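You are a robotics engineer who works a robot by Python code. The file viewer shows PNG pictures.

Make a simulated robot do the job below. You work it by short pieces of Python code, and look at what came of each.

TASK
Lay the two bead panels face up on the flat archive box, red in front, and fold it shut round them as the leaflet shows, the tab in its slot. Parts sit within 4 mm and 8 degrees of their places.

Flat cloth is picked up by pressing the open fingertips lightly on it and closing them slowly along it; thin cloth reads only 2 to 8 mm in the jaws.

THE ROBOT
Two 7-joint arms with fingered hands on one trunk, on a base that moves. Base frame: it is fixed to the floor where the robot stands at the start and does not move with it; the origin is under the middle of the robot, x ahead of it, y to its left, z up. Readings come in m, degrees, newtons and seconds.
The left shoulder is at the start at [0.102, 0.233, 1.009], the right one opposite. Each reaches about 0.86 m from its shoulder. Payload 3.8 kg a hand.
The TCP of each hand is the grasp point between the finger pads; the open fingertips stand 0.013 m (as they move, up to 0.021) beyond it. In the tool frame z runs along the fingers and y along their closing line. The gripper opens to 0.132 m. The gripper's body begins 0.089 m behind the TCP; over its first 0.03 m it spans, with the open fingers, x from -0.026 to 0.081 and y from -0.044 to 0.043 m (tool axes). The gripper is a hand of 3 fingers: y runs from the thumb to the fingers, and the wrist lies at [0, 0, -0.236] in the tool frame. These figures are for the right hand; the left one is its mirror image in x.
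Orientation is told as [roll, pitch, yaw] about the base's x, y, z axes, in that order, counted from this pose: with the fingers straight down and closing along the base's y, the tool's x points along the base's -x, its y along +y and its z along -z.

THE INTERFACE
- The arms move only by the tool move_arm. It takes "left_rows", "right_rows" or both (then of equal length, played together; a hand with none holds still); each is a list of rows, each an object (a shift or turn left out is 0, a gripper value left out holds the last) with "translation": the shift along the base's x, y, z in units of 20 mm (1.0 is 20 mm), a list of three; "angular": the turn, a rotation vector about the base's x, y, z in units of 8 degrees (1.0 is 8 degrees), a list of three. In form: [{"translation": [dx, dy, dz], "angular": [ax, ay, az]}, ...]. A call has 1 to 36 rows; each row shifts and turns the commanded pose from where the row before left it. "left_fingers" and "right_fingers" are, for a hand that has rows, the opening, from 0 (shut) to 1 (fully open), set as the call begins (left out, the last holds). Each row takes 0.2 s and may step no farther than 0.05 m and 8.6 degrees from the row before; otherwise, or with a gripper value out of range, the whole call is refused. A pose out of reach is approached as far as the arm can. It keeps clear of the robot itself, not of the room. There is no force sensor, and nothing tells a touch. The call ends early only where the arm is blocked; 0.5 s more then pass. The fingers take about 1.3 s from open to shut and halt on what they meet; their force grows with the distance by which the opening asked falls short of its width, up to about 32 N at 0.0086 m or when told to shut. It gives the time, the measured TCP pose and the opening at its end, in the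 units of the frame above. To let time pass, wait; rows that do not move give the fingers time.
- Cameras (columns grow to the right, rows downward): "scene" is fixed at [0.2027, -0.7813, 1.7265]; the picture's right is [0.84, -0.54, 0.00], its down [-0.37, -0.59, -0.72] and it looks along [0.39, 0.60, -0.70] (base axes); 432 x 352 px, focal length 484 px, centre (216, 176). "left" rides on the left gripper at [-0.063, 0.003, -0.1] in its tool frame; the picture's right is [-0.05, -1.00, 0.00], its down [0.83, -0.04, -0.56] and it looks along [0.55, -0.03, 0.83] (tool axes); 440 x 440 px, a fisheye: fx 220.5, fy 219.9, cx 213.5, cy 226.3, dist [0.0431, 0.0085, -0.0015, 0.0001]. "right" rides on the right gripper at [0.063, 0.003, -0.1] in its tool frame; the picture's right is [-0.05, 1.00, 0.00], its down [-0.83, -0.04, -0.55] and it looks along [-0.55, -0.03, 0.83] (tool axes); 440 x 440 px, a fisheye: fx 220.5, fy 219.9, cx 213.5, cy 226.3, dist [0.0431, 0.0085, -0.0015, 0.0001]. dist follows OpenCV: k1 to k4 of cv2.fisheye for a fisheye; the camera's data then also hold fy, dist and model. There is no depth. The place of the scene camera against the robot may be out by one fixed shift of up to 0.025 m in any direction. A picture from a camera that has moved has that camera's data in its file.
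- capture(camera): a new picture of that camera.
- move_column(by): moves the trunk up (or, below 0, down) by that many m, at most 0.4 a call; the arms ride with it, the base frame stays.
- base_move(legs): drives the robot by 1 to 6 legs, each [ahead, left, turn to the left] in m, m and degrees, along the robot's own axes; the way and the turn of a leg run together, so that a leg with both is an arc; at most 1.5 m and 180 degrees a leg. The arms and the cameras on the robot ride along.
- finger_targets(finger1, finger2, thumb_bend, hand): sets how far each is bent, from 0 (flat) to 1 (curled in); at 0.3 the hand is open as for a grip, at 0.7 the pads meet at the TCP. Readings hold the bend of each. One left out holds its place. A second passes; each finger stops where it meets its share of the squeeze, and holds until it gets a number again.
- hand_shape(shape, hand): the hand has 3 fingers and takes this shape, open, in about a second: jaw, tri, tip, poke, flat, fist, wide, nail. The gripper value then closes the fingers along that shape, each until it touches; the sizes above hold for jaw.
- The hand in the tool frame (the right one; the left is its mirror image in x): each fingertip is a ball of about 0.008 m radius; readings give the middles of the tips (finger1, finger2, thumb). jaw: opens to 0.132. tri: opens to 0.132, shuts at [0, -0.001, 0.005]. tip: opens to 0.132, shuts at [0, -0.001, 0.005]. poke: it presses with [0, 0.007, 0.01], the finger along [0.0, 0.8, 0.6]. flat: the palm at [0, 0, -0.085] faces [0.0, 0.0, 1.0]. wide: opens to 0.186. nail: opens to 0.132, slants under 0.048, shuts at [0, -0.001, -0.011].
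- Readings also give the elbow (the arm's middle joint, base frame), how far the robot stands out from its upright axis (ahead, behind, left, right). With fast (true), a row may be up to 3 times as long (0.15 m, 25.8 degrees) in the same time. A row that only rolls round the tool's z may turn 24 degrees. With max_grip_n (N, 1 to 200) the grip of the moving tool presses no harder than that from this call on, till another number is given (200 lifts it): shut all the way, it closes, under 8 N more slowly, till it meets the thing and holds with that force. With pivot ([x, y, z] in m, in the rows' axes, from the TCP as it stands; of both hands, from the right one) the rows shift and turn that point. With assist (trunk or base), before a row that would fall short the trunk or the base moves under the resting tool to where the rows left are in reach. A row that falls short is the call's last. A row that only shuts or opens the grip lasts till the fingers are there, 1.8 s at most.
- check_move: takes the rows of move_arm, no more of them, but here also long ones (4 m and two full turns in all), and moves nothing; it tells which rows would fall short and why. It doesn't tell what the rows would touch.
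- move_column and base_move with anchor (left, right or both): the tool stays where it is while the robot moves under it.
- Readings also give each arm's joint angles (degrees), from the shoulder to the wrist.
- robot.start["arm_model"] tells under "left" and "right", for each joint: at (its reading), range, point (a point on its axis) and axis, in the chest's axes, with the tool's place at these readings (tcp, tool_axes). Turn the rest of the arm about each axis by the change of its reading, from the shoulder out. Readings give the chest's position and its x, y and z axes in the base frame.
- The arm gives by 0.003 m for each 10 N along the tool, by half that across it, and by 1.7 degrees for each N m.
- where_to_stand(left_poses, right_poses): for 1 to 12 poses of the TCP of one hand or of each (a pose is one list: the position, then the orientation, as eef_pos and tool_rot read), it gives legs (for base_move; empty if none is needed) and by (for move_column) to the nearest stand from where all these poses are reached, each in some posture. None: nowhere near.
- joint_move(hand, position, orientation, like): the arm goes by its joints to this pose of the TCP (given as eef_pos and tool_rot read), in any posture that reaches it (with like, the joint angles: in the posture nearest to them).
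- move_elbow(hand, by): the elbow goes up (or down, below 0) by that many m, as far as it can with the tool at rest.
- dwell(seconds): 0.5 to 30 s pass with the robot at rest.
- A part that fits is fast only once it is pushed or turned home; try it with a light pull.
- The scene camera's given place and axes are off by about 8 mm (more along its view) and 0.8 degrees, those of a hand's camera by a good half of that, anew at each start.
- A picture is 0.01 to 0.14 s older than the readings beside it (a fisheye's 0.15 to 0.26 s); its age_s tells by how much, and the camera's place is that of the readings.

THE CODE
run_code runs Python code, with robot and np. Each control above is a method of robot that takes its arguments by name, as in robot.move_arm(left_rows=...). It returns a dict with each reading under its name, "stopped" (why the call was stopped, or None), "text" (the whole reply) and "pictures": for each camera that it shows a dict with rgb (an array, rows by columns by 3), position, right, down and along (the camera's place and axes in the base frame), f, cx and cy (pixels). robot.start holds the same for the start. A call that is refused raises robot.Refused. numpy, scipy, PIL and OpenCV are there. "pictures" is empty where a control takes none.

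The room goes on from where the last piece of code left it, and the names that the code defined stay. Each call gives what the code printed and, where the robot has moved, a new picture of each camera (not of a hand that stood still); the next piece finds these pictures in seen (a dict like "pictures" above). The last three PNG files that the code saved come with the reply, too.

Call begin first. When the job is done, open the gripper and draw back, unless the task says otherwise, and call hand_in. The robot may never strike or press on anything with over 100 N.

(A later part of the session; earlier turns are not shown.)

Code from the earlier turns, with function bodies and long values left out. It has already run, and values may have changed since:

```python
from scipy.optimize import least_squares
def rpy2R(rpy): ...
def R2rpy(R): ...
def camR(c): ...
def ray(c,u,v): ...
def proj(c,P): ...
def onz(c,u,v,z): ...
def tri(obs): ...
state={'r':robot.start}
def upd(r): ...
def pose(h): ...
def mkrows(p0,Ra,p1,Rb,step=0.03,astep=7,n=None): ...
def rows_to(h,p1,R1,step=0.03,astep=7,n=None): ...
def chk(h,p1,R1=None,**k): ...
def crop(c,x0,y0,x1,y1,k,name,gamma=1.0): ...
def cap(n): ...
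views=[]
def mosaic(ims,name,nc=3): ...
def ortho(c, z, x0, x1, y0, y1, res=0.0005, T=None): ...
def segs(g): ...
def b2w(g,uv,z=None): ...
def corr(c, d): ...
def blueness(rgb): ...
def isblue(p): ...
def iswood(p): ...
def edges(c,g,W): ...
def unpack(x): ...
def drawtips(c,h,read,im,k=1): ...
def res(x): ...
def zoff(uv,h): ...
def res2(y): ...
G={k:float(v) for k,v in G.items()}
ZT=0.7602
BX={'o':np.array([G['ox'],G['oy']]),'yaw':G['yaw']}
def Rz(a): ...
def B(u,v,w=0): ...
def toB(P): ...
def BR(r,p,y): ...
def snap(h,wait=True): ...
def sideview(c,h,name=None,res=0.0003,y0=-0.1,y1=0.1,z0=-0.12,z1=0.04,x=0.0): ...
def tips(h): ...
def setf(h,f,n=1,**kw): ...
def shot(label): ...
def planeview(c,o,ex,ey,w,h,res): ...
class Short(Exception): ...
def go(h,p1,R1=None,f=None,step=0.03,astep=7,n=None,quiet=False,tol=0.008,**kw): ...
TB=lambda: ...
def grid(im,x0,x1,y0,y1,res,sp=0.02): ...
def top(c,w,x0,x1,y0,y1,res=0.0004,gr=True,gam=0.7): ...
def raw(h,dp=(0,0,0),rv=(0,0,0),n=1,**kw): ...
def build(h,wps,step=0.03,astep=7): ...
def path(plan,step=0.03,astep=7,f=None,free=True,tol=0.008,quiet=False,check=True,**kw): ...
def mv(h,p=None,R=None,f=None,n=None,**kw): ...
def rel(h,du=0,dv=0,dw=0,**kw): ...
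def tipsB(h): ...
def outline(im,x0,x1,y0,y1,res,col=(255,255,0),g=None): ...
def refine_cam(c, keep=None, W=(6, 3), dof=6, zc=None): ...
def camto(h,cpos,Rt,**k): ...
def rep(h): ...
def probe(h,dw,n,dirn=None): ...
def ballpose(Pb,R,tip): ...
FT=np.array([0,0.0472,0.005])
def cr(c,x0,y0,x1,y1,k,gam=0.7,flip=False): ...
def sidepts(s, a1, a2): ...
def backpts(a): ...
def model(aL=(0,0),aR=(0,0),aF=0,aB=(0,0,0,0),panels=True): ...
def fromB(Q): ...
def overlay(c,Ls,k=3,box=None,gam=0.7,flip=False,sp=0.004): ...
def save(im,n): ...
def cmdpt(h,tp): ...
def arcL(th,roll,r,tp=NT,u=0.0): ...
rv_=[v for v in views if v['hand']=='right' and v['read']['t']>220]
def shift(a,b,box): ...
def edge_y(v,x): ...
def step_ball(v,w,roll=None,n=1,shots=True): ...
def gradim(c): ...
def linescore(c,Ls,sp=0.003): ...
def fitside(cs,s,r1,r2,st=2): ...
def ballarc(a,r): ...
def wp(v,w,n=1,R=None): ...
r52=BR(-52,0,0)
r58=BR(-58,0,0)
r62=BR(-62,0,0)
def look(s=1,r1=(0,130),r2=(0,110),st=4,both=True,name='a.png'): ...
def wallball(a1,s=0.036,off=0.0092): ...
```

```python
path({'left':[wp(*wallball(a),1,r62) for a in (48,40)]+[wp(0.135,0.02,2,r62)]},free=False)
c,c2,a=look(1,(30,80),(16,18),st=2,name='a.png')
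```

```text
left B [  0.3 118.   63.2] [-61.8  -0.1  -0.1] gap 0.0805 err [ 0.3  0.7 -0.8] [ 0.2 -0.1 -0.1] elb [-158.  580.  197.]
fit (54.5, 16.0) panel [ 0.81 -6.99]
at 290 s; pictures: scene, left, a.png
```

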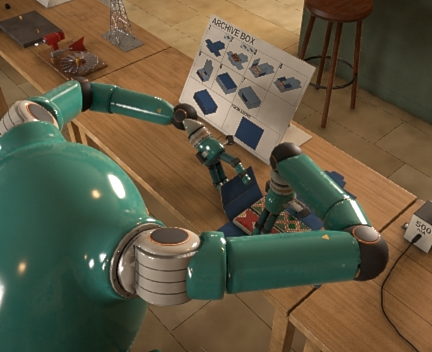

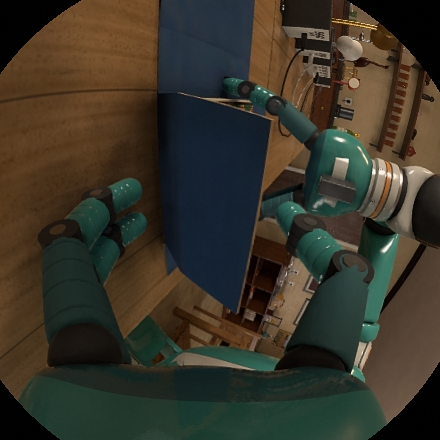

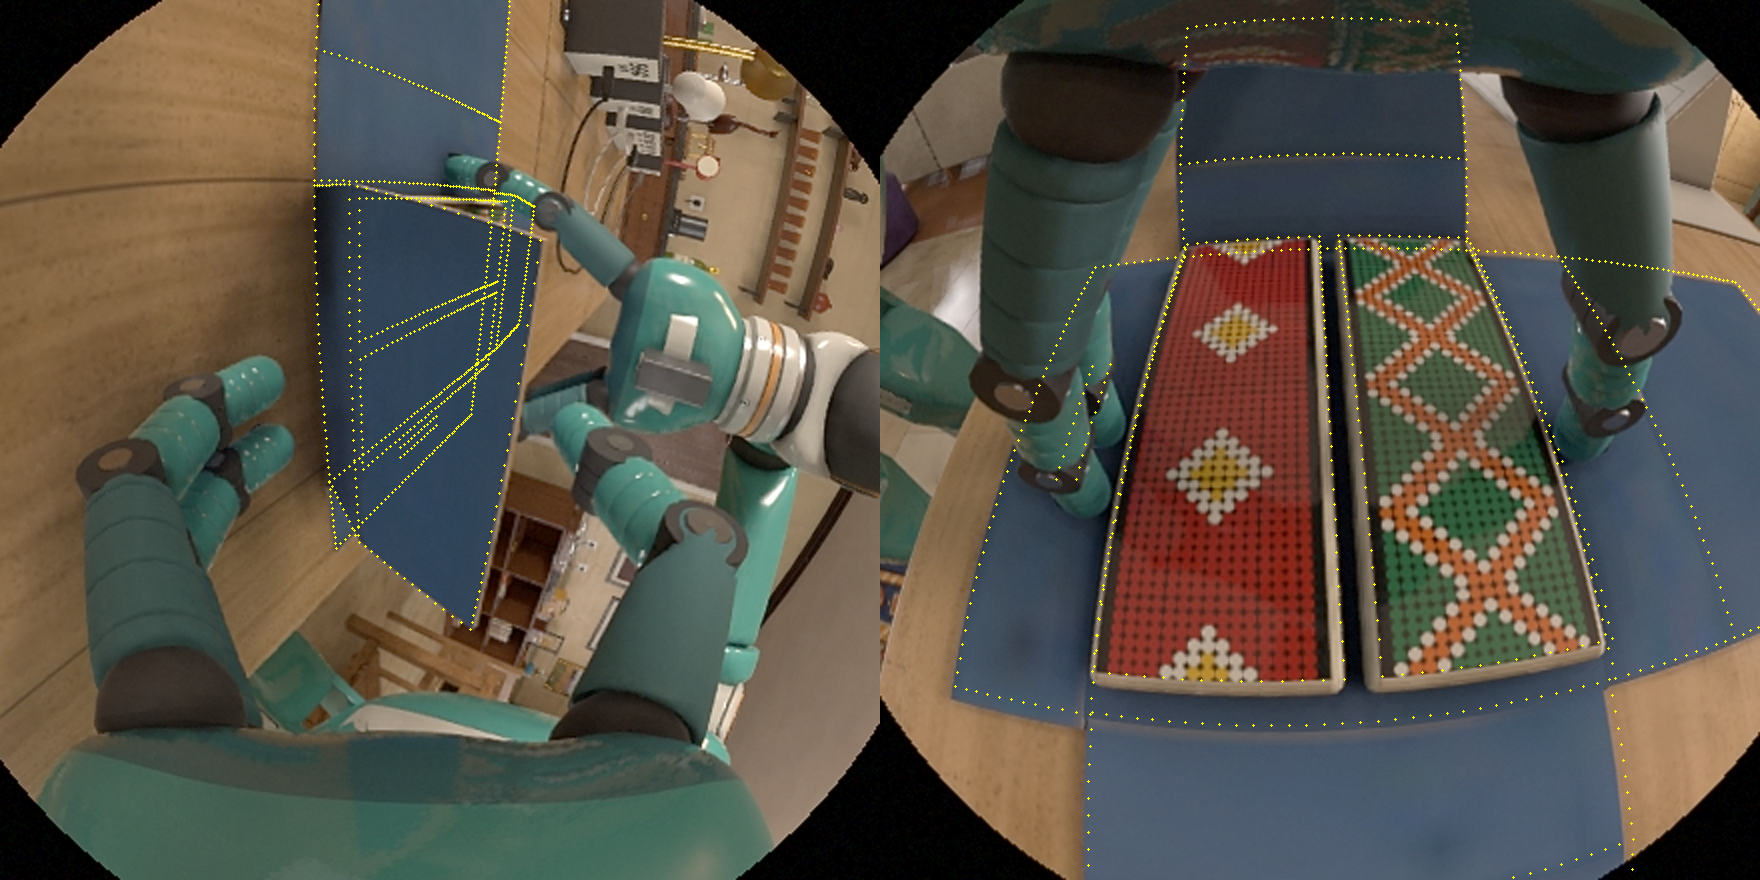

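```python
path({'left':[wp(*wallball(a),1,r62) for a in (50,60,70,80,90,98,106,112,118,123)]},free=False)
c,c2,a=look(1,(100,130),(15,19),st=2,name='a.png')
```

```text
left B [ 0.2 62.4 79.2] [-61.7   0.1  -0.1] gap 0.0793 err [ 0.2  3.5 -1. ] [ 0.3  0.1 -0.1] elb [-126.  539.  208.]
fit (118.0, 11.0) panel [ 0.77 -8.45]
at 293 s; pictures: scene, left, a.png
```

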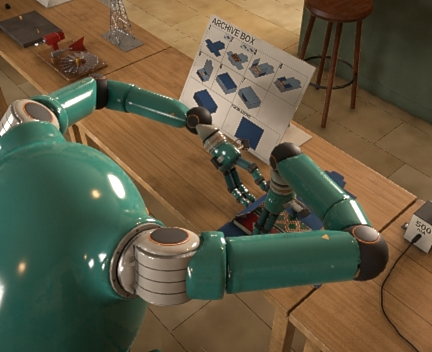

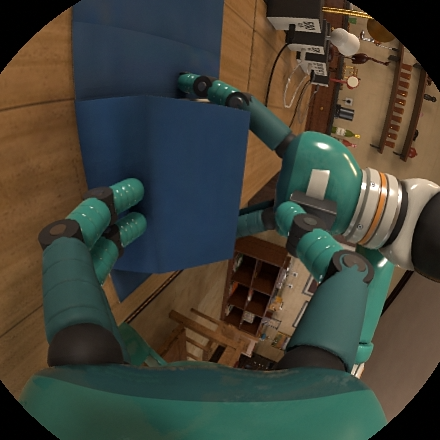

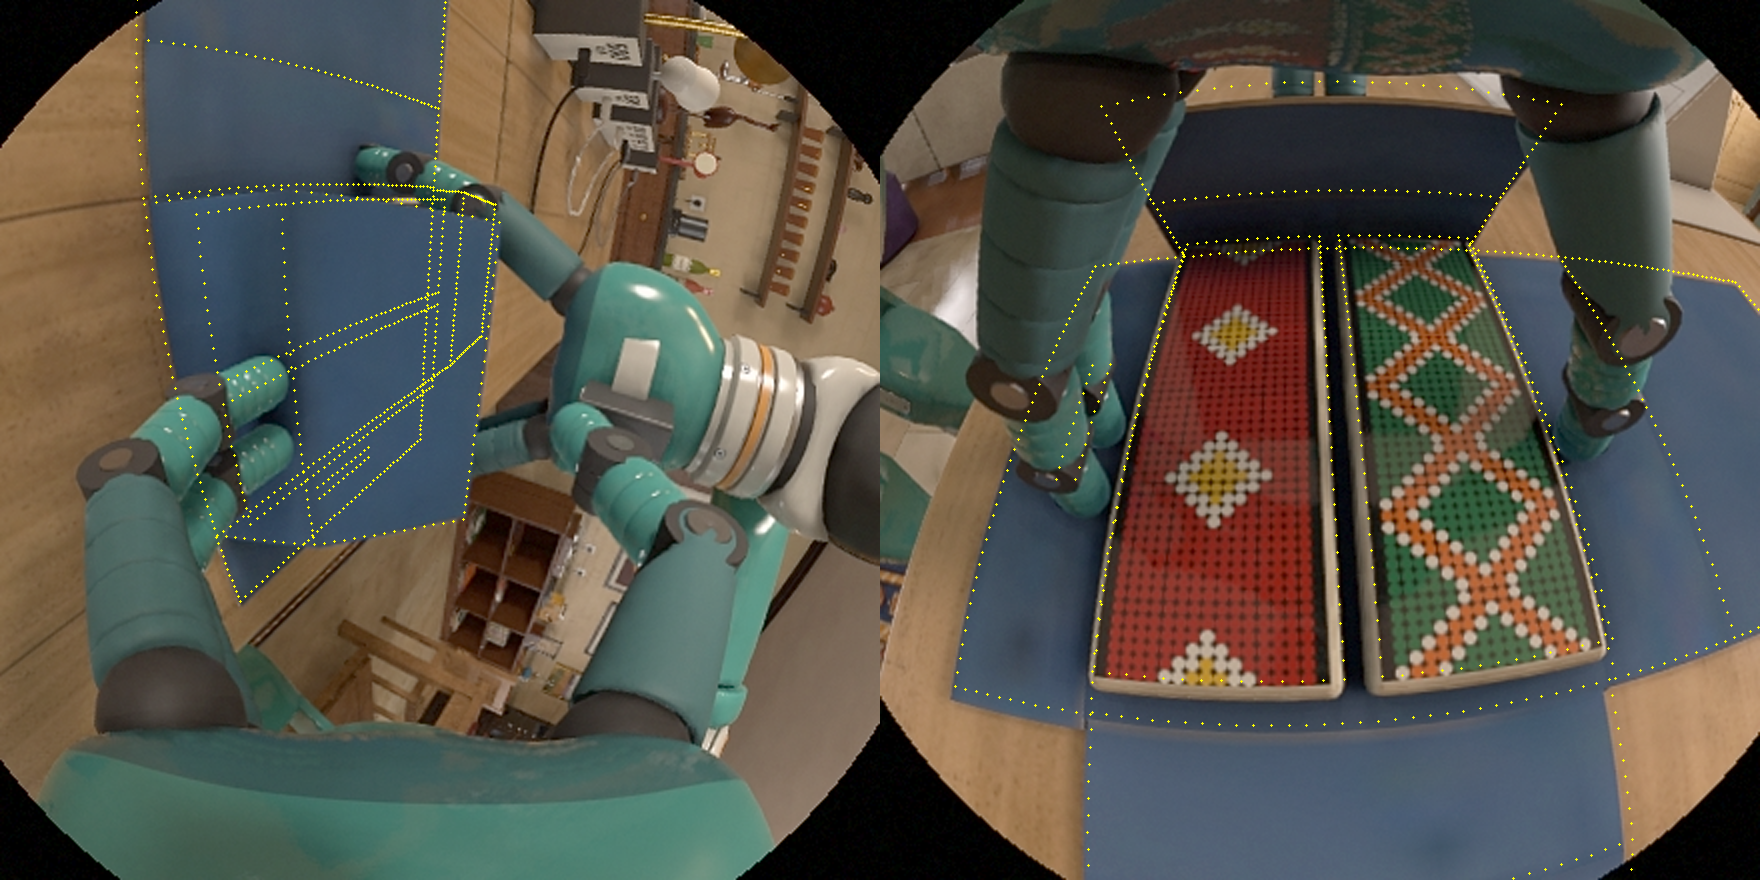

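```python
path({'left':[wp(*wallball(a),1,r62) for a in (115,105,95,85,75,65)]},free=False)
c,c2,a=look(1,(60,110),(15,19),st=2,name='a.png')
rv_=[v for v in views if v['hand']=='right' and v['read']['t']>220]
for v in rv_[-9:]:
    print(v['read']['t'],'red',shift(rv_[0],v,(230,100,325,150)).round(2),'green',shift(rv_[0],v,(90,100,190,150)).round(2),'cornerR',shift(rv_[0],v,(60,80,85,110)).round(2),'cornerF',shift(rv_[0],v,(370,75,415,110)).round(2))
```

```text
left B [ 0.5 94.3 73.2] [-61.8   0.   -0. ] gap 0.0787 err [ 0.5 -0.  -0.6] [ 0.2 -0.  -0. ] elb [-142.  567.  202.]
fit (74.5, 20.0) panel [ 0.02 -8.34]
275.6 red [ 2.13 -7.11] green [ 0.76 -7.72] cornerR [ 0.78 -6.81] cornerF [ 1.4 -4.3]
280.0 red [ 2.07 -2.57] green [ 0.3  -8.45] cornerR [ 0.32 -7.24] cornerF [ 2.07 -5.2 ]
282.2 red [ 1.98 -2.74] green [ 0.39 -8.78] cornerR [ 0.43 -7.45] cornerF [ 1.74 -5.32]
283.9 red [ 2.1  -2.87] green [ 0.59 -9.02] cornerR [ 0.63 -7.86] cornerF [ 2.02 -5.4 ]
286.1 red [ 2.64 -2.98] green [-4.43 -2.24] cornerR [ 1.47 -8.03] cornerF [ 2.26 -5.36]
288.0 red [ 2.71 -2.97] green [-4.42 -2.24] cornerR [ 1.48 -8.04] cornerF [ 2.23 -5.36]
289.8 red [ 2.16 -2.96] green [ 0.62 -9.22] cornerR [ 0.58 -8.01] cornerF [ 2.07 -5.78]
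292.6 red [ 2.76 -4.99] green [2.21 2.91] cornerR [ 0.65 -8.26] cornerF [ 2.12 -6.04]
294.8 red [ 1.98 -5.06] green [1.21 3.01] cornerR [-0.23 -8.16] cornerF [ 1.16 -6.05]
at 295 s; pictures: scene, left, a.png
```

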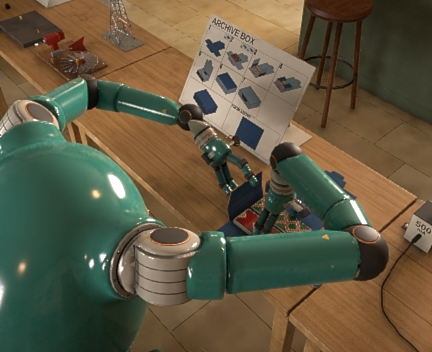

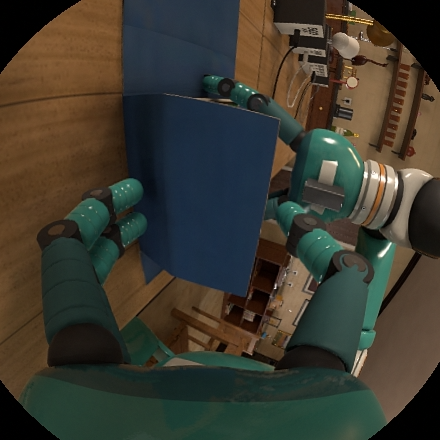

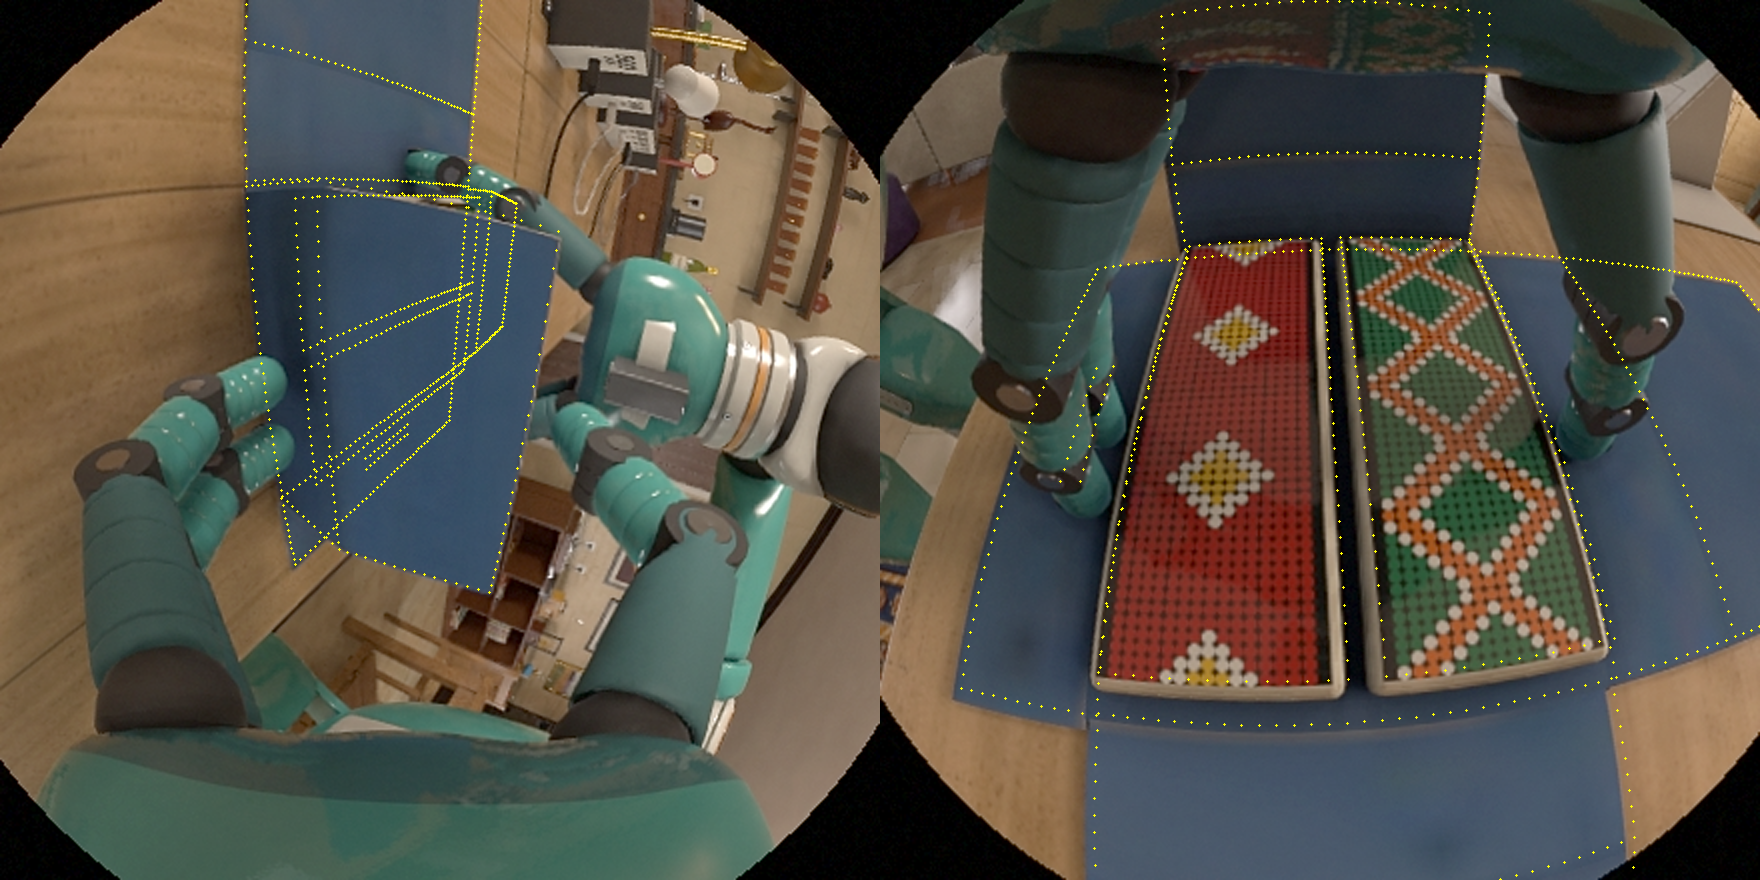

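```python
cfree0=c
path({'left':[wp(*wallball(a),1,r62) for a in (75,85,95,105,112,116)]},free=False)
c1,c2,a=look(1,(96,120),(15,19),st=2,name='a.png')
upd(robot.dwell(seconds=20))
path({'left':[wp(*wallball(a),1,r62) for a in (105,95,85,75,65)]},free=False)
c,c2,a=look(1,(60,110),(15,19),st=2,name='a.png')
print(shift(cfree0,c,(255,100,295,140)),shift(cfree0,c,(230,270,265,305)),shift(cfree0,c,(100,20,150,100)))
```

```text
left B [-0.9 66.  79.6] [-61.6   0.   -0.1] gap 0.0801 err [-0.9  2.8 -1.8] [ 0.4 -0.  -0.1] elb [-125.  544.  207.]
fit (112.0, 15.5) panel [1.64 1.74]
left B [ 1.  95.7 73.1] [-61.9   0.   -0. ] gap 0.0793 err [ 1.   1.4 -0.7] [ 0.1 -0.  -0. ] elb [-144.  565.  201.]
fit (87.5, 15.0) panel [1.85 1.42]
[0.9762 0.0428] [ 0.5825 -1.1792] [1.8439 1.8354]
at 319 s; pictures: scene, a.png
```

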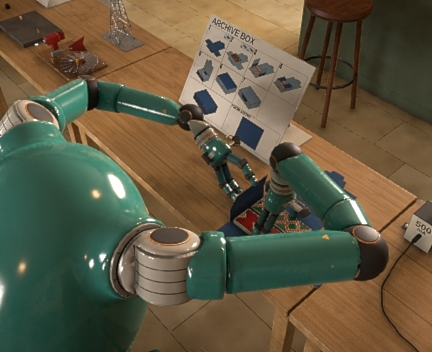

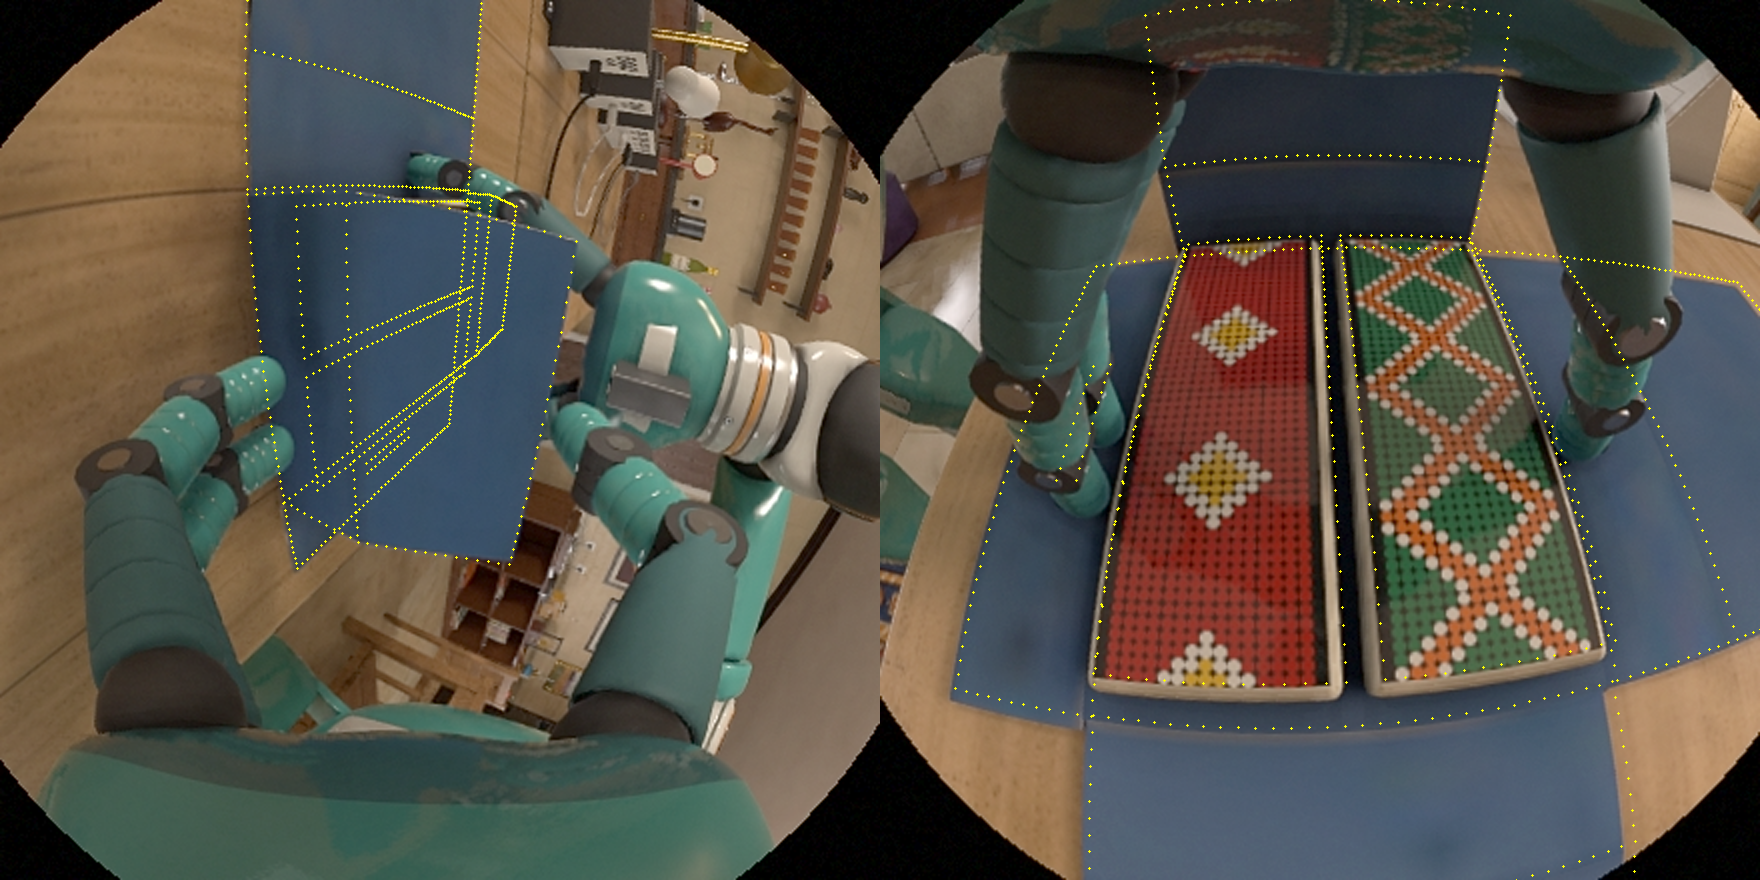

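```python
def tot(cs,s=1,r1=(70,125),a2=16):
    sc=[(sum(linescore(c,[sidepts(s,a1,a2)]) for c in cs),a1) for a1 in np.arange(r1[0],r1[1],0.5)]
    return max(sc)[1]
print('before',tot([cfree0]),'now',tot([c]),'held',tot([c1]))
upd(robot.dwell(seconds=30)); ca=snap('left'); print('after 30 s',tot([ca]))
path({'left':[wp(*wallball(a),1,r62) for a in (75,85,95,102)]},free=False)
cb=snap('left'); print('held',tot([cb]))
upd(robot.dwell(seconds=30)); upd(robot.dwell(seconds=30))
path({'left':[wp(*wallball(a),1,r62) for a in (95,85,75,65)]},free=False)
cc=snap('left'); print('free',tot([cc]))
save(np.hstack([cr(k,200,80,320,320,3) for k in (cfree0,c,ca,cc)]),'a.png')
```

```text
before 76.0 now 87.0 held 112.0
after 30 s 87.0
left B [ 0.1 73.  81.4] [-61.8   0.1  -0.1] gap 0.0793 err [ 0.1  0.7 -0.7] [ 0.2  0.1 -0.1] elb [-133.  547.  204.]
held 96.5
left B [ 1.  95.2 72.1] [-62.    0.   -0.1] gap 0.0793 err [ 1.   0.9 -1.7] [-0.   0.  -0.1] elb [-143.  564.  203.]
free 87.0
at 413 s; pictures: scene, a.png
```

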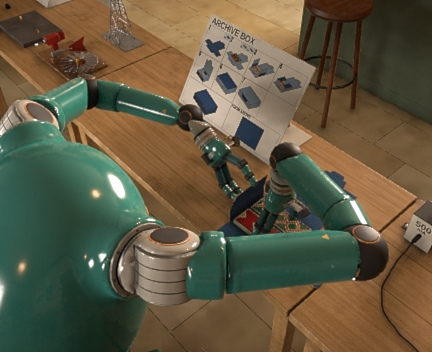

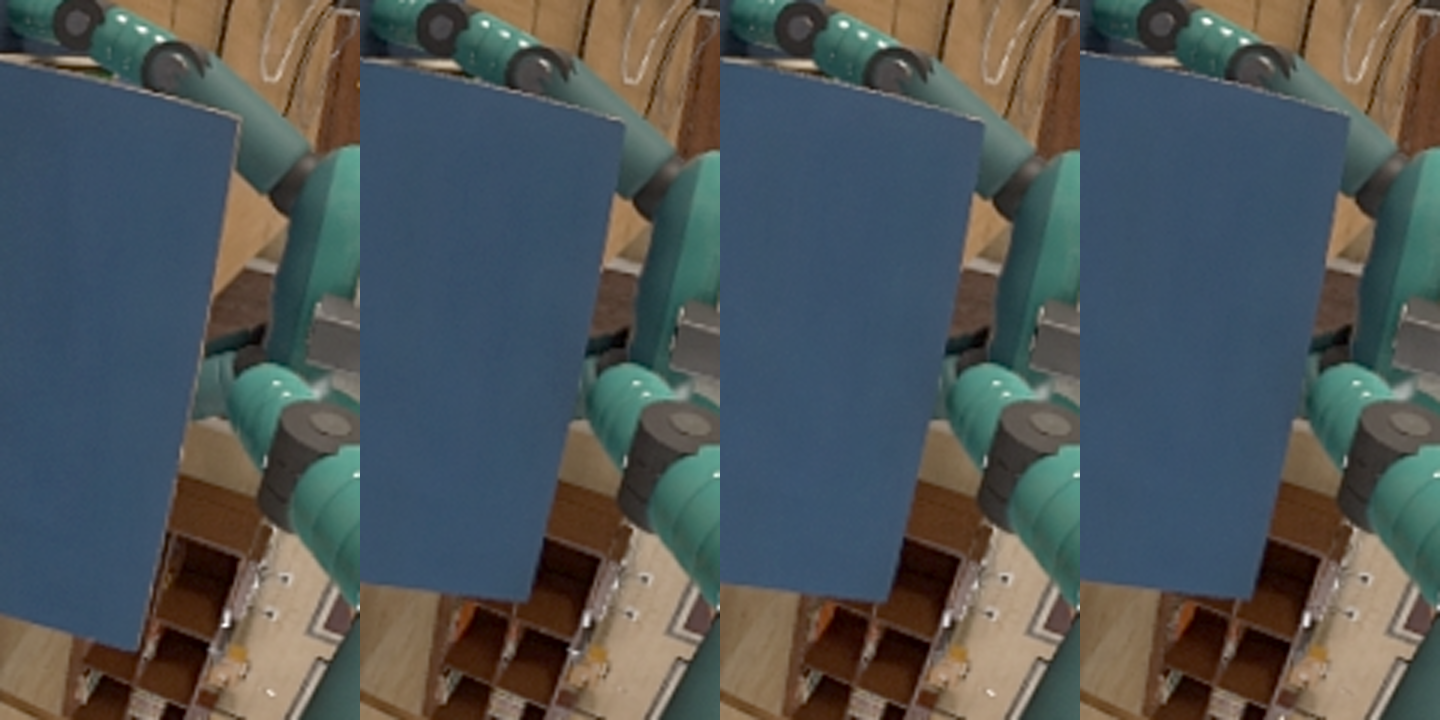

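```python
path({'left':[wp(0.125,0.055,2,r62),wp(0.2,0.09,3,r62),wp(0.24,0.12,3,BR(-40,0,0))]})
rel('right',dw=0.012,step=0.005,free=False)
rel('right',dv=-0.03,dw=0.11,step=0.02)
c=snap('right')
save(overlay(c,model(aL=(87,16)),3),'a.png')
for R_ in (BR(-41,0,180),BR(-41,0,170)):
    print(robot.check_move(right_rows=build('right',[(B(0,-0.2,0.12),R_)])[0])['text'])
```

```text
left B [  0.7 206.8 154.8] [-39.9   0.    0.2] gap 0.0793 err [ 0.7 -0.3  0.6] [0.1 0.  0.2] elb [-157.  611.  312.]
right B [  0.7 -16.8  22.4] [ 0.1 -0.2 90.1] gap 0.1318 err [0.2 0.6 1. ] [0.2 0.2 0.1] elb [-129. -283.  292.]
right B [  0.5 -46.5 134. ] [ 0.1 -0.2 90.1] gap 0.1318 err [-0.   0.9  2.6] [0.2 0.2 0.1] elb [-145. -306.  350.]
right hand would fall short: row 7, 8, 9, 10, 11, 12, 13, 14 (row 7: joint 7 at its end (1 is at the shoulder); short by 0.004 m and 3.0 degrees; another posture of the arm reaches the last pose; with assist the robot looks for a place from which the rows are in reach)
right fingertips at the last pose, as now bent (base frame): [[0.797, -0.443, 0.827], [0.773, -0.448, 0.828], [0.764, -0.336, 0.927]]
right hand would fall short: row 7, 8, 9, 10, 11, 12, 13 (row 7: joint 7 at its end (1 is at the shoulder); short by 0.005 m and 3.0 degrees; another posture of the arm reaches the last pose; with assist the robot looks for a place from which the rows are in reach)
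right fingertips at the last pose, as now bent (base frame): [[0.789, -0.447, 0.828], [0.765, -0.448, 0.829], [0.775, -0.336, 0.927]]
at 418 s; pictures: scene, right, left, a.png
```

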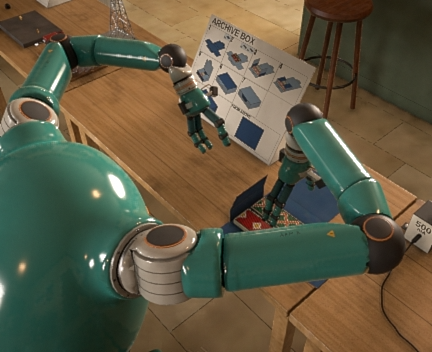

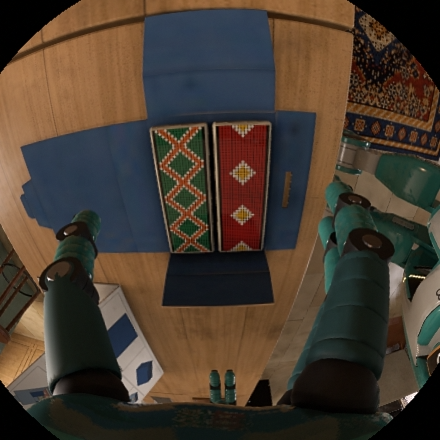

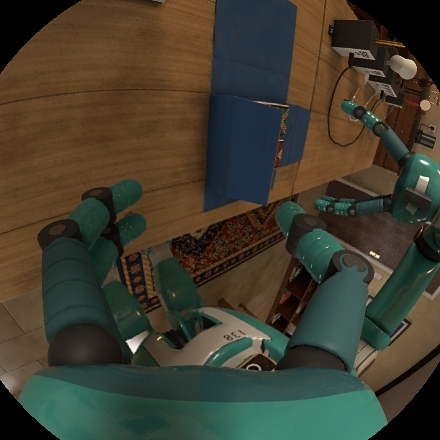

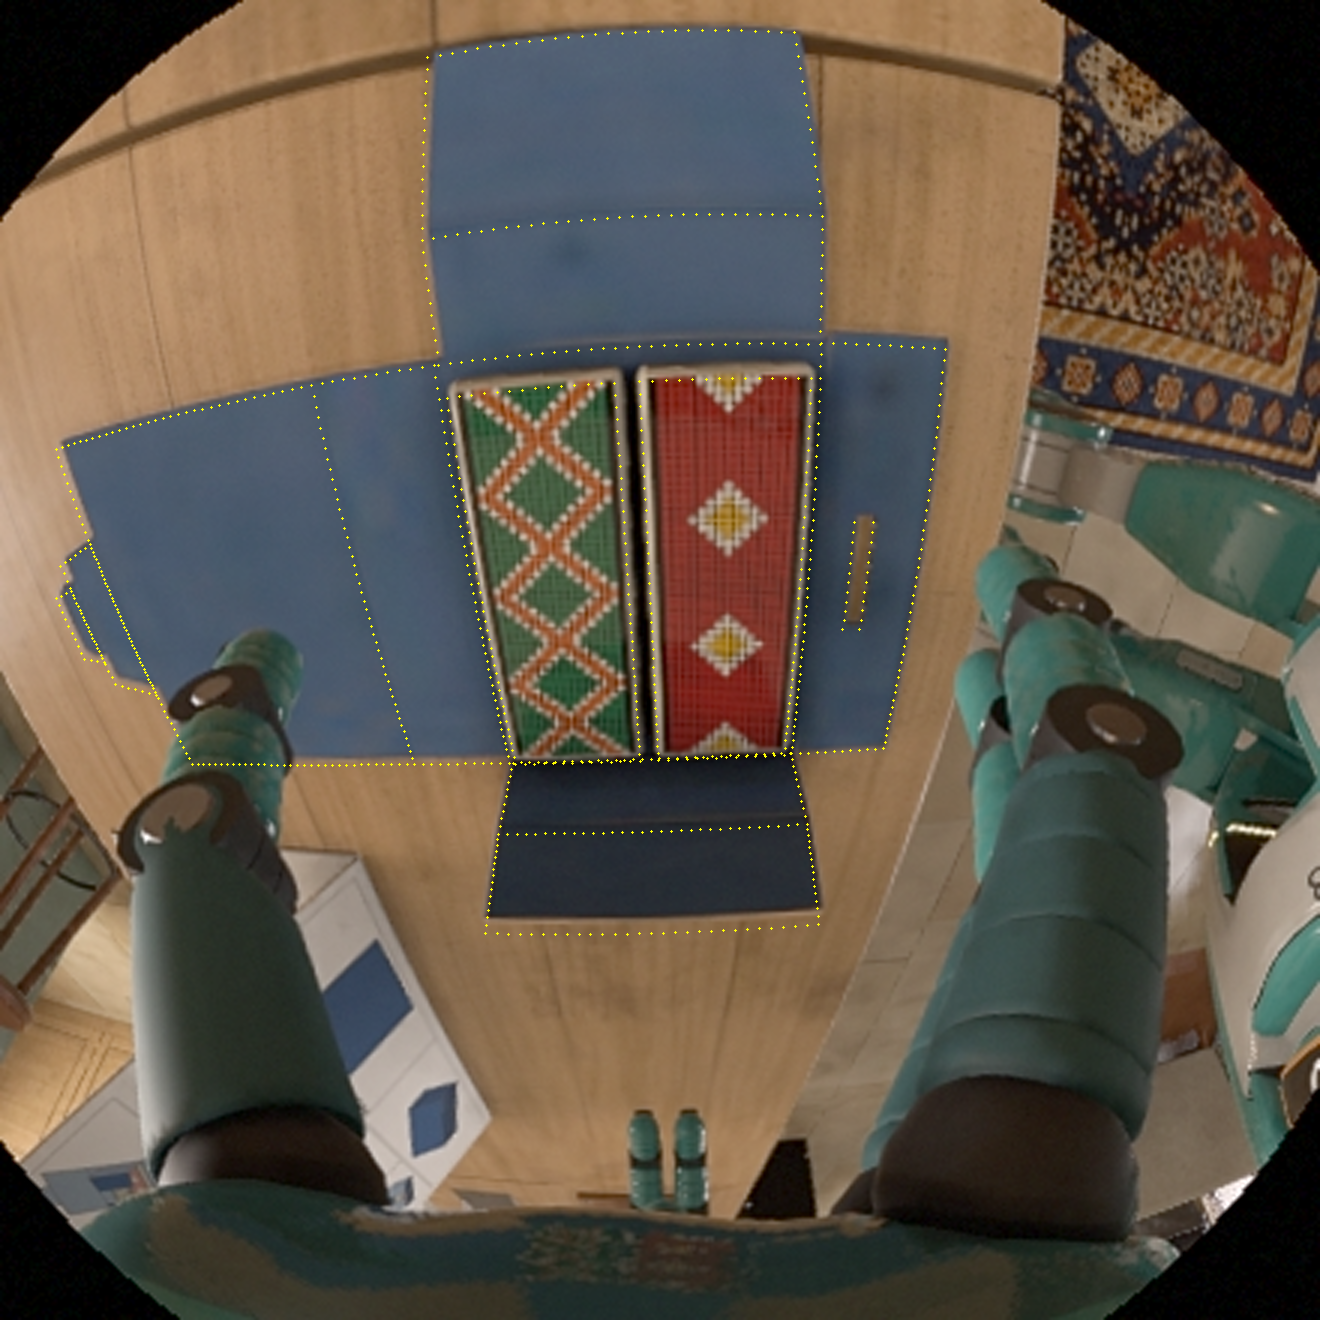

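```python
def fitbox(cs,keep,W=(6,3,2),apply=True):
    gg=dict(G); gg['ox'],gg['oy']=BX['o']; gg['yaw']=BX['yaw']; gg['z']=ZT+0.001; sg=segs(gg)
    y=np.zeros(3+6*len(cs))
    def gof(y):
        g_=dict(gg); g_['ox']+=y[0]; g_['oy']+=y[1]; g_['yaw']+=np.degrees(y[2]); return g_
    for w in W:
        Os=[]
        for i,c in enumerate(cs):
            ob=edges(corr(c,y[3+6*i:9+6*i]),gof(y),w)
            Os.append(ob[np.isin(ob[:,0].astype(int),keep)] if len(ob) else ob)
        def f(y):
            out=[]
            for i,(c,ob) in enumerate(zip(cs,Os)):
                d=y[3+6*i:9+6*i]; out.append(d/np.array([.0008]*3+[.003]*3))
                if len(ob):
                    s=sg[ob[:,0].astype(int)]; P=b2w(gof(y),s[:,0]+(s[:,1]-s[:,0])*ob[:,1:2])
                    out.append(((proj(corr(c,d),P)-ob[:,2:4])*ob[:,4:6]).sum(1)/0.7)
            return np.concatenate(out)
        y=least_squares(f,y,x_scale=0.001,loss='soft_l1').x
    print('fitbox',[len(o) for o in Os],'shift',((np.r_[y[:2],0]@Rz(BX['yaw']))[:2]*1000).round(1),'yaw',round(np.degrees(y[2]),2))
    if apply: BX['o']=BX['o']+y[:2]; BX['yaw']+=np.degrees(y[2])
    return [corr(c,y[3+6*i:9+6*i]) for i,c in enumerate(cs)]
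cs=[c]
mv('right',B(0.0,-0.2,0.14),BR(0,0,20)); cs.append(snap('right'))
mv('right',B(0.0,-0.2,0.14),BR(0,0,-90)); 
mv('right',B(0.0,-0.2,0.14),BR(-20,0,-150),f=0.6)
mv('right',B(0.0,-0.18,0.11),BR(-41,0,180)); cs.append(snap('right'))
print(state['r']['right_joint angles'])
flatR=[0,1,2,3,4,6,8,10,12]+list(range(14,32))
cs2=fitbox(cs,flatR)
e=(-0.13,0.13,-0.26,0.1,0.0003)
save(outline(top(cs2[-1],0.001,*e,gr=False),*e),'a.png')
```

```text
right B [  -1.4 -198.8  140.7] [ 0.2 -0.1 19.6] gap 0.1318 err [-1.4  1.2  0.7] [ 0.2 -0.  -0.4] elb [-245. -380.  376.]
right B [   0.5 -200.4  140.7] [ -0.2   0.  -90.1] gap 0.1318 err [ 0.5 -0.4  0.7] [ 0.   0.2 -0.1] elb [-240. -375.  383.]
right B [  -0.5 -200.5  140.9] [ -20.1   -0.1 -150.1] gap 0.078 err [-0.5 -0.5  0.9] [ 0.   0.1 -0.1] elb [-238. -378.  371.]
right B [  -0.6 -181.   110.6] [-40.8   0.  179.9] gap 0.078 err [-0.6 -1.   0.6] [-0.2  0.  -0.1] elb [-284. -403.  362.]
[79.8, 97.4, -64.5, 96.2, 140.3, -66.8, 94.4]
fitbox [132, 125, 90] shift [-1.1 -2.8] yaw 0.04
at 429 s; pictures: scene, right, a.png
```

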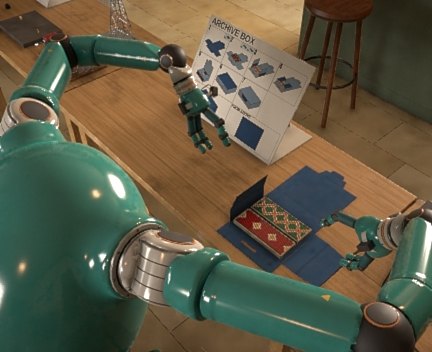

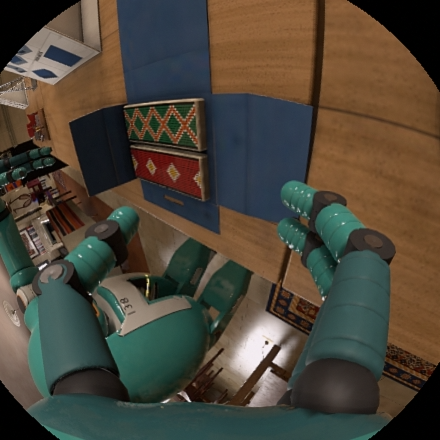

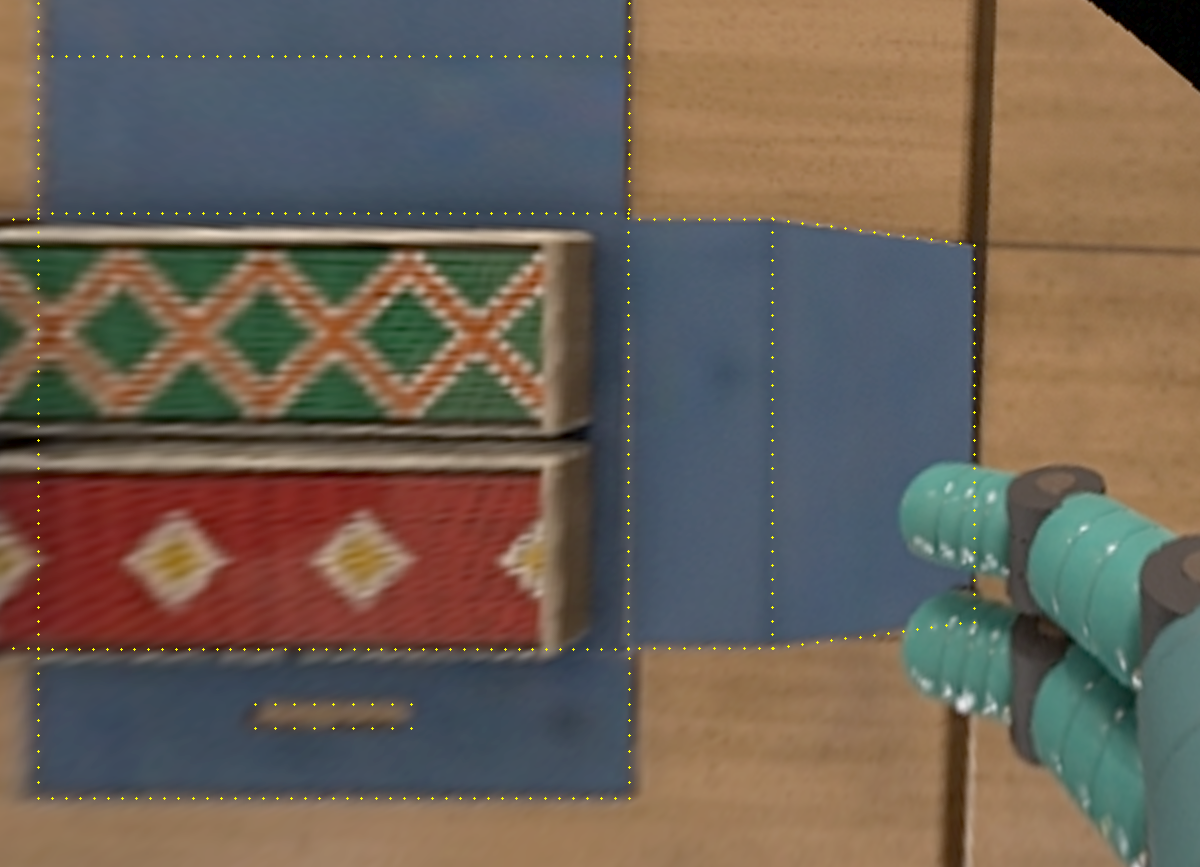

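```python
mv('right',B(0.0,-0.21,0.09),BR(-41,0,180))
mv('left',B(0.0,0.15,0.2),BR(0,0,30),f=1.0)
mv('left',B(0.0,0.006,0.16),BR(0,-6,90))
cl=snap('left')
mv('left',B(0.0,0.006,0.05),BR(0,-6,90),step=0.02)
cl2=snap('left')
fitbox([cl,cl2],flatR,apply=False)
save(np.hstack([overlay(cl,model(aL=(87,16)),2),overlay(cl2,model(aL=(87,16)),2)]),'a.png')
```

```text
right B [   0.3 -210.6   90.4] [-40.9   0.  180. ] gap 0.078 err [ 0.3 -0.6  0.4] [-0.1  0.  -0. ] elb [-284. -398.  353.]
left B [  0.6 151.2 200.4] [-0.2 -0.2 29.9] gap 0.132 err [0.6 1.2 0.4] [-0.1 -0.3 -0.1] elb [-69. 439. 400.]
left B [ -0.5   3.6 158.8] [ 0.1 -6.  90.2] gap 0.132 err [-0.5 -2.4 -1.2] [-0.   0.1  0.2] elb [-79. 270. 392.]
left B [ 1.9  5.1 47.7] [ 0.1 -5.9 90.1] gap 0.132 err [ 1.9 -0.9 -2.3] [-0.1  0.1  0.1] elb [-76. 266. 330.]
fitbox [132, 96] shift [2.9 2.2] yaw -0.24
at 437 s; pictures: scene, right, left, a.png
```

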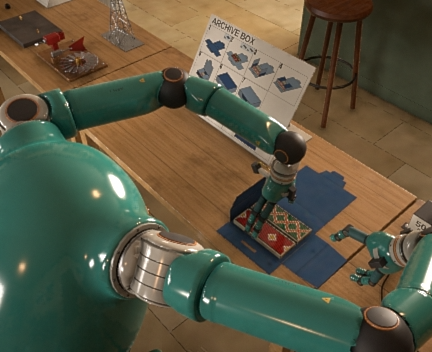

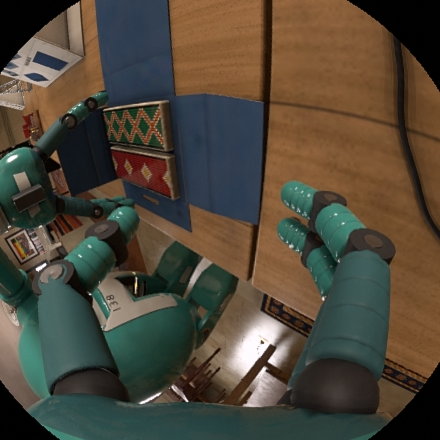

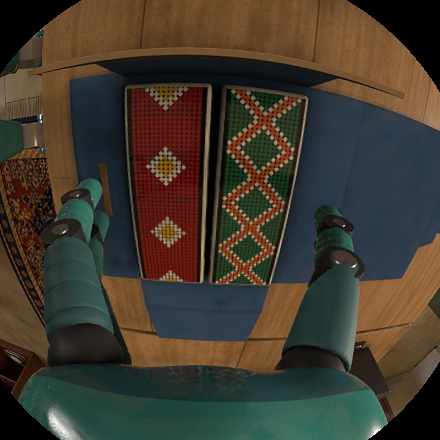

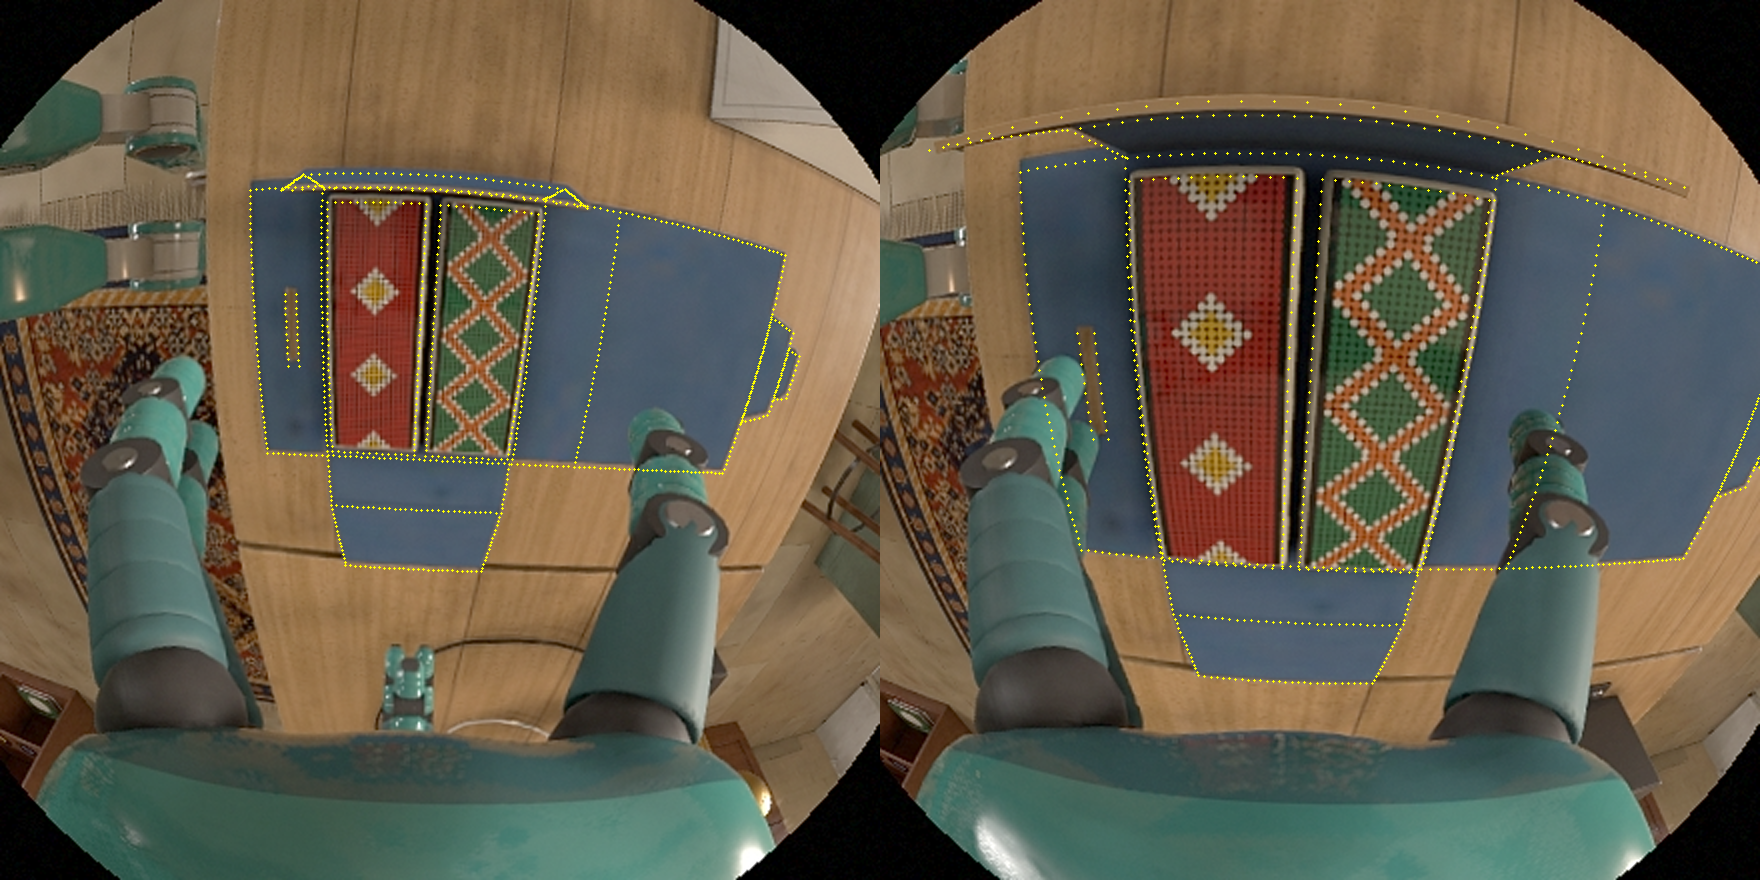

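```python
BX['o']=B(0.0012,0.0016)[:2]
mv('left',B(0.0,0.003,0.022),BR(0,-6,90),step=0.01)
mv('left',B(0.0,0.003,0.019),BR(0,-6,90),step=0.01)
probe('left',-0.0015,6)
RR=BR(-41,0,180)
def wpR(v,w,n=1,R=None,u=0.0,tip=None):
    R=RR if R is None else R
    return (ballpose(B(u,-v,w),R,FT if tip is None else tip),R,n)
path({'right':[wpR(0.215,0.03,2),wpR(0.21,0.014,2)]})
path({'right':[wpR(0.21,0.012,1)]})
probe('right',-0.001,6); print(tipsB('right')*1000)
c=snap('right'); c2=snap('left',False); lref=c2
save(np.hstack([overlay(c,model(aL=(87,16)),2),overlay(c2,model(aL=(87,16)),2,flip=True)]),'a.png')
```

```text
left B [ 0.5  2.4 21.3] [ 0.  -5.9 90.1] gap 0.132 err [ 0.5 -0.6 -0.7] [-0.1 -0.   0.1] elb [-75. 263. 318.]
left B [-1.4  2.4 17.6] [ 0.  -5.9 90.1] gap 0.132 err [-1.4 -0.6 -1.4] [-0.1 -0.   0.1] elb [-77. 259. 314.]
cmd [-0.5  2.8 17. ] err [-0.4 -0.6  0.3] [ 0.   0.1 -0.1] tips [[74.2, 5.8], [74.1, 5.7], [-75.0, 5.6]] [0.29, 0.3, 0.27]
cmd [-0.5  2.8 15.5] err [-0.6  0.5  1.4] [0.  0.1 0. ] tips [[74.2, 5.8], [74.1, 5.7], [-75.0, 5.6]] [0.29, 0.3, 0.27]
cmd [-0.5  2.8 14. ] err [-0.5  1.   1.7] [-0.3  0.2  0.1] tips [[74.2, 5.8], [74.3, 5.7], [-75.0, 5.6]] [0.29, 0.3, 0.27]
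cmd [-0.5  2.8 12.5] err [-0.5  1.8  0.9] [-0.3  0.2  0.1] tips [[74.2, 5.8], [75.1, 3.9], [-75.9, 3.5]] [0.29, 0.3, 0.31]
cmd [-0.5  2.8 11. ] err [-0.5  1.7  2.4] [-0.3  0.3  0.1] tips [[74.2, 5.8], [74.7, 5.1], [-74.9, 3.9]] [0.29, 0.3, 0.3]
cmd [-0.5  2.8  9.5] err [-0.3  1.6  3.6] [-0.4  0.2  0.1] tips [[73.5, 5.1], [74.7, 5.1], [-74.9, 3.9]] [0.29, 0.29, 0.3]
right B [   0.5 -177.4   47.8] [-40.7   0.1 180. ] gap 0.078 err [ 0.5  0.3 -0.9] [-0.3 -0.1 -0. ] elb [-273. -397.  330.]
right B [  -0.9 -176.4   47.8] [-41.1  -0.2 180. ] gap 0.078 err [-0.9  1.3  1.1] [ 0.1  0.2 -0. ] elb [-273. -395.  331.]
cmd [  -0.3 -177.2   46.1] err [1.1 1.5 0.8] [ 0.1  0.1 -0. ] tips [[47.2, 5.1], [47.4, 4.6], [-49.5, 4.6]] [0.46, 0.46, 0.47]
cmd [  -0.3 -177.2   45.1] err [-1.1  0.1 -0. ] [ 0.1  0.1 -0. ] tips [[47.2, 5.1], [47.4, 4.6], [-49.5, 4.6]] [0.46, 0.46, 0.47]
cmd [  -0.3 -177.2   44.1] err [-0.5  0.  -1.1] [ 0.1  0.1 -0. ] tips [[47.2, 5.1], [47.4, 4.6], [-49.5, 4.6]] [0.46, 0.46, 0.47]
cmd [  -0.3 -177.2   43.1] err [-0.7  0.  -0.6] [ 0.1  0.1 -0. ] tips [[47.2, 5.1], [47.4, 4.6], [-49.5, 4.6]] [0.46, 0.46, 0.47]
cmd [  -0.3 -177.2   42.1] err [0.5 0.9 0.6] [0.1 0.  0.1] tips [[47.2, 5.1], [47.4, 4.6], [-49.5, 4.6]] [0.46, 0.46, 0.47]
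cmd [  -0.3 -177.2   41.1] err [-0.5 -1.4  1.3] [0.1 0.1 0.1] tips [[46.3, 4.8], [47.4, 4.6], [-49.5, 4.6]] [0.47, 0.47, 0.46]
[[  10.7817 -210.3688    8.3058]
 [ -12.9192 -211.3518    7.8161]
 [  -0.9667 -138.3201   71.4742]]
at 449 s; pictures: scene, right, left, a.png
```

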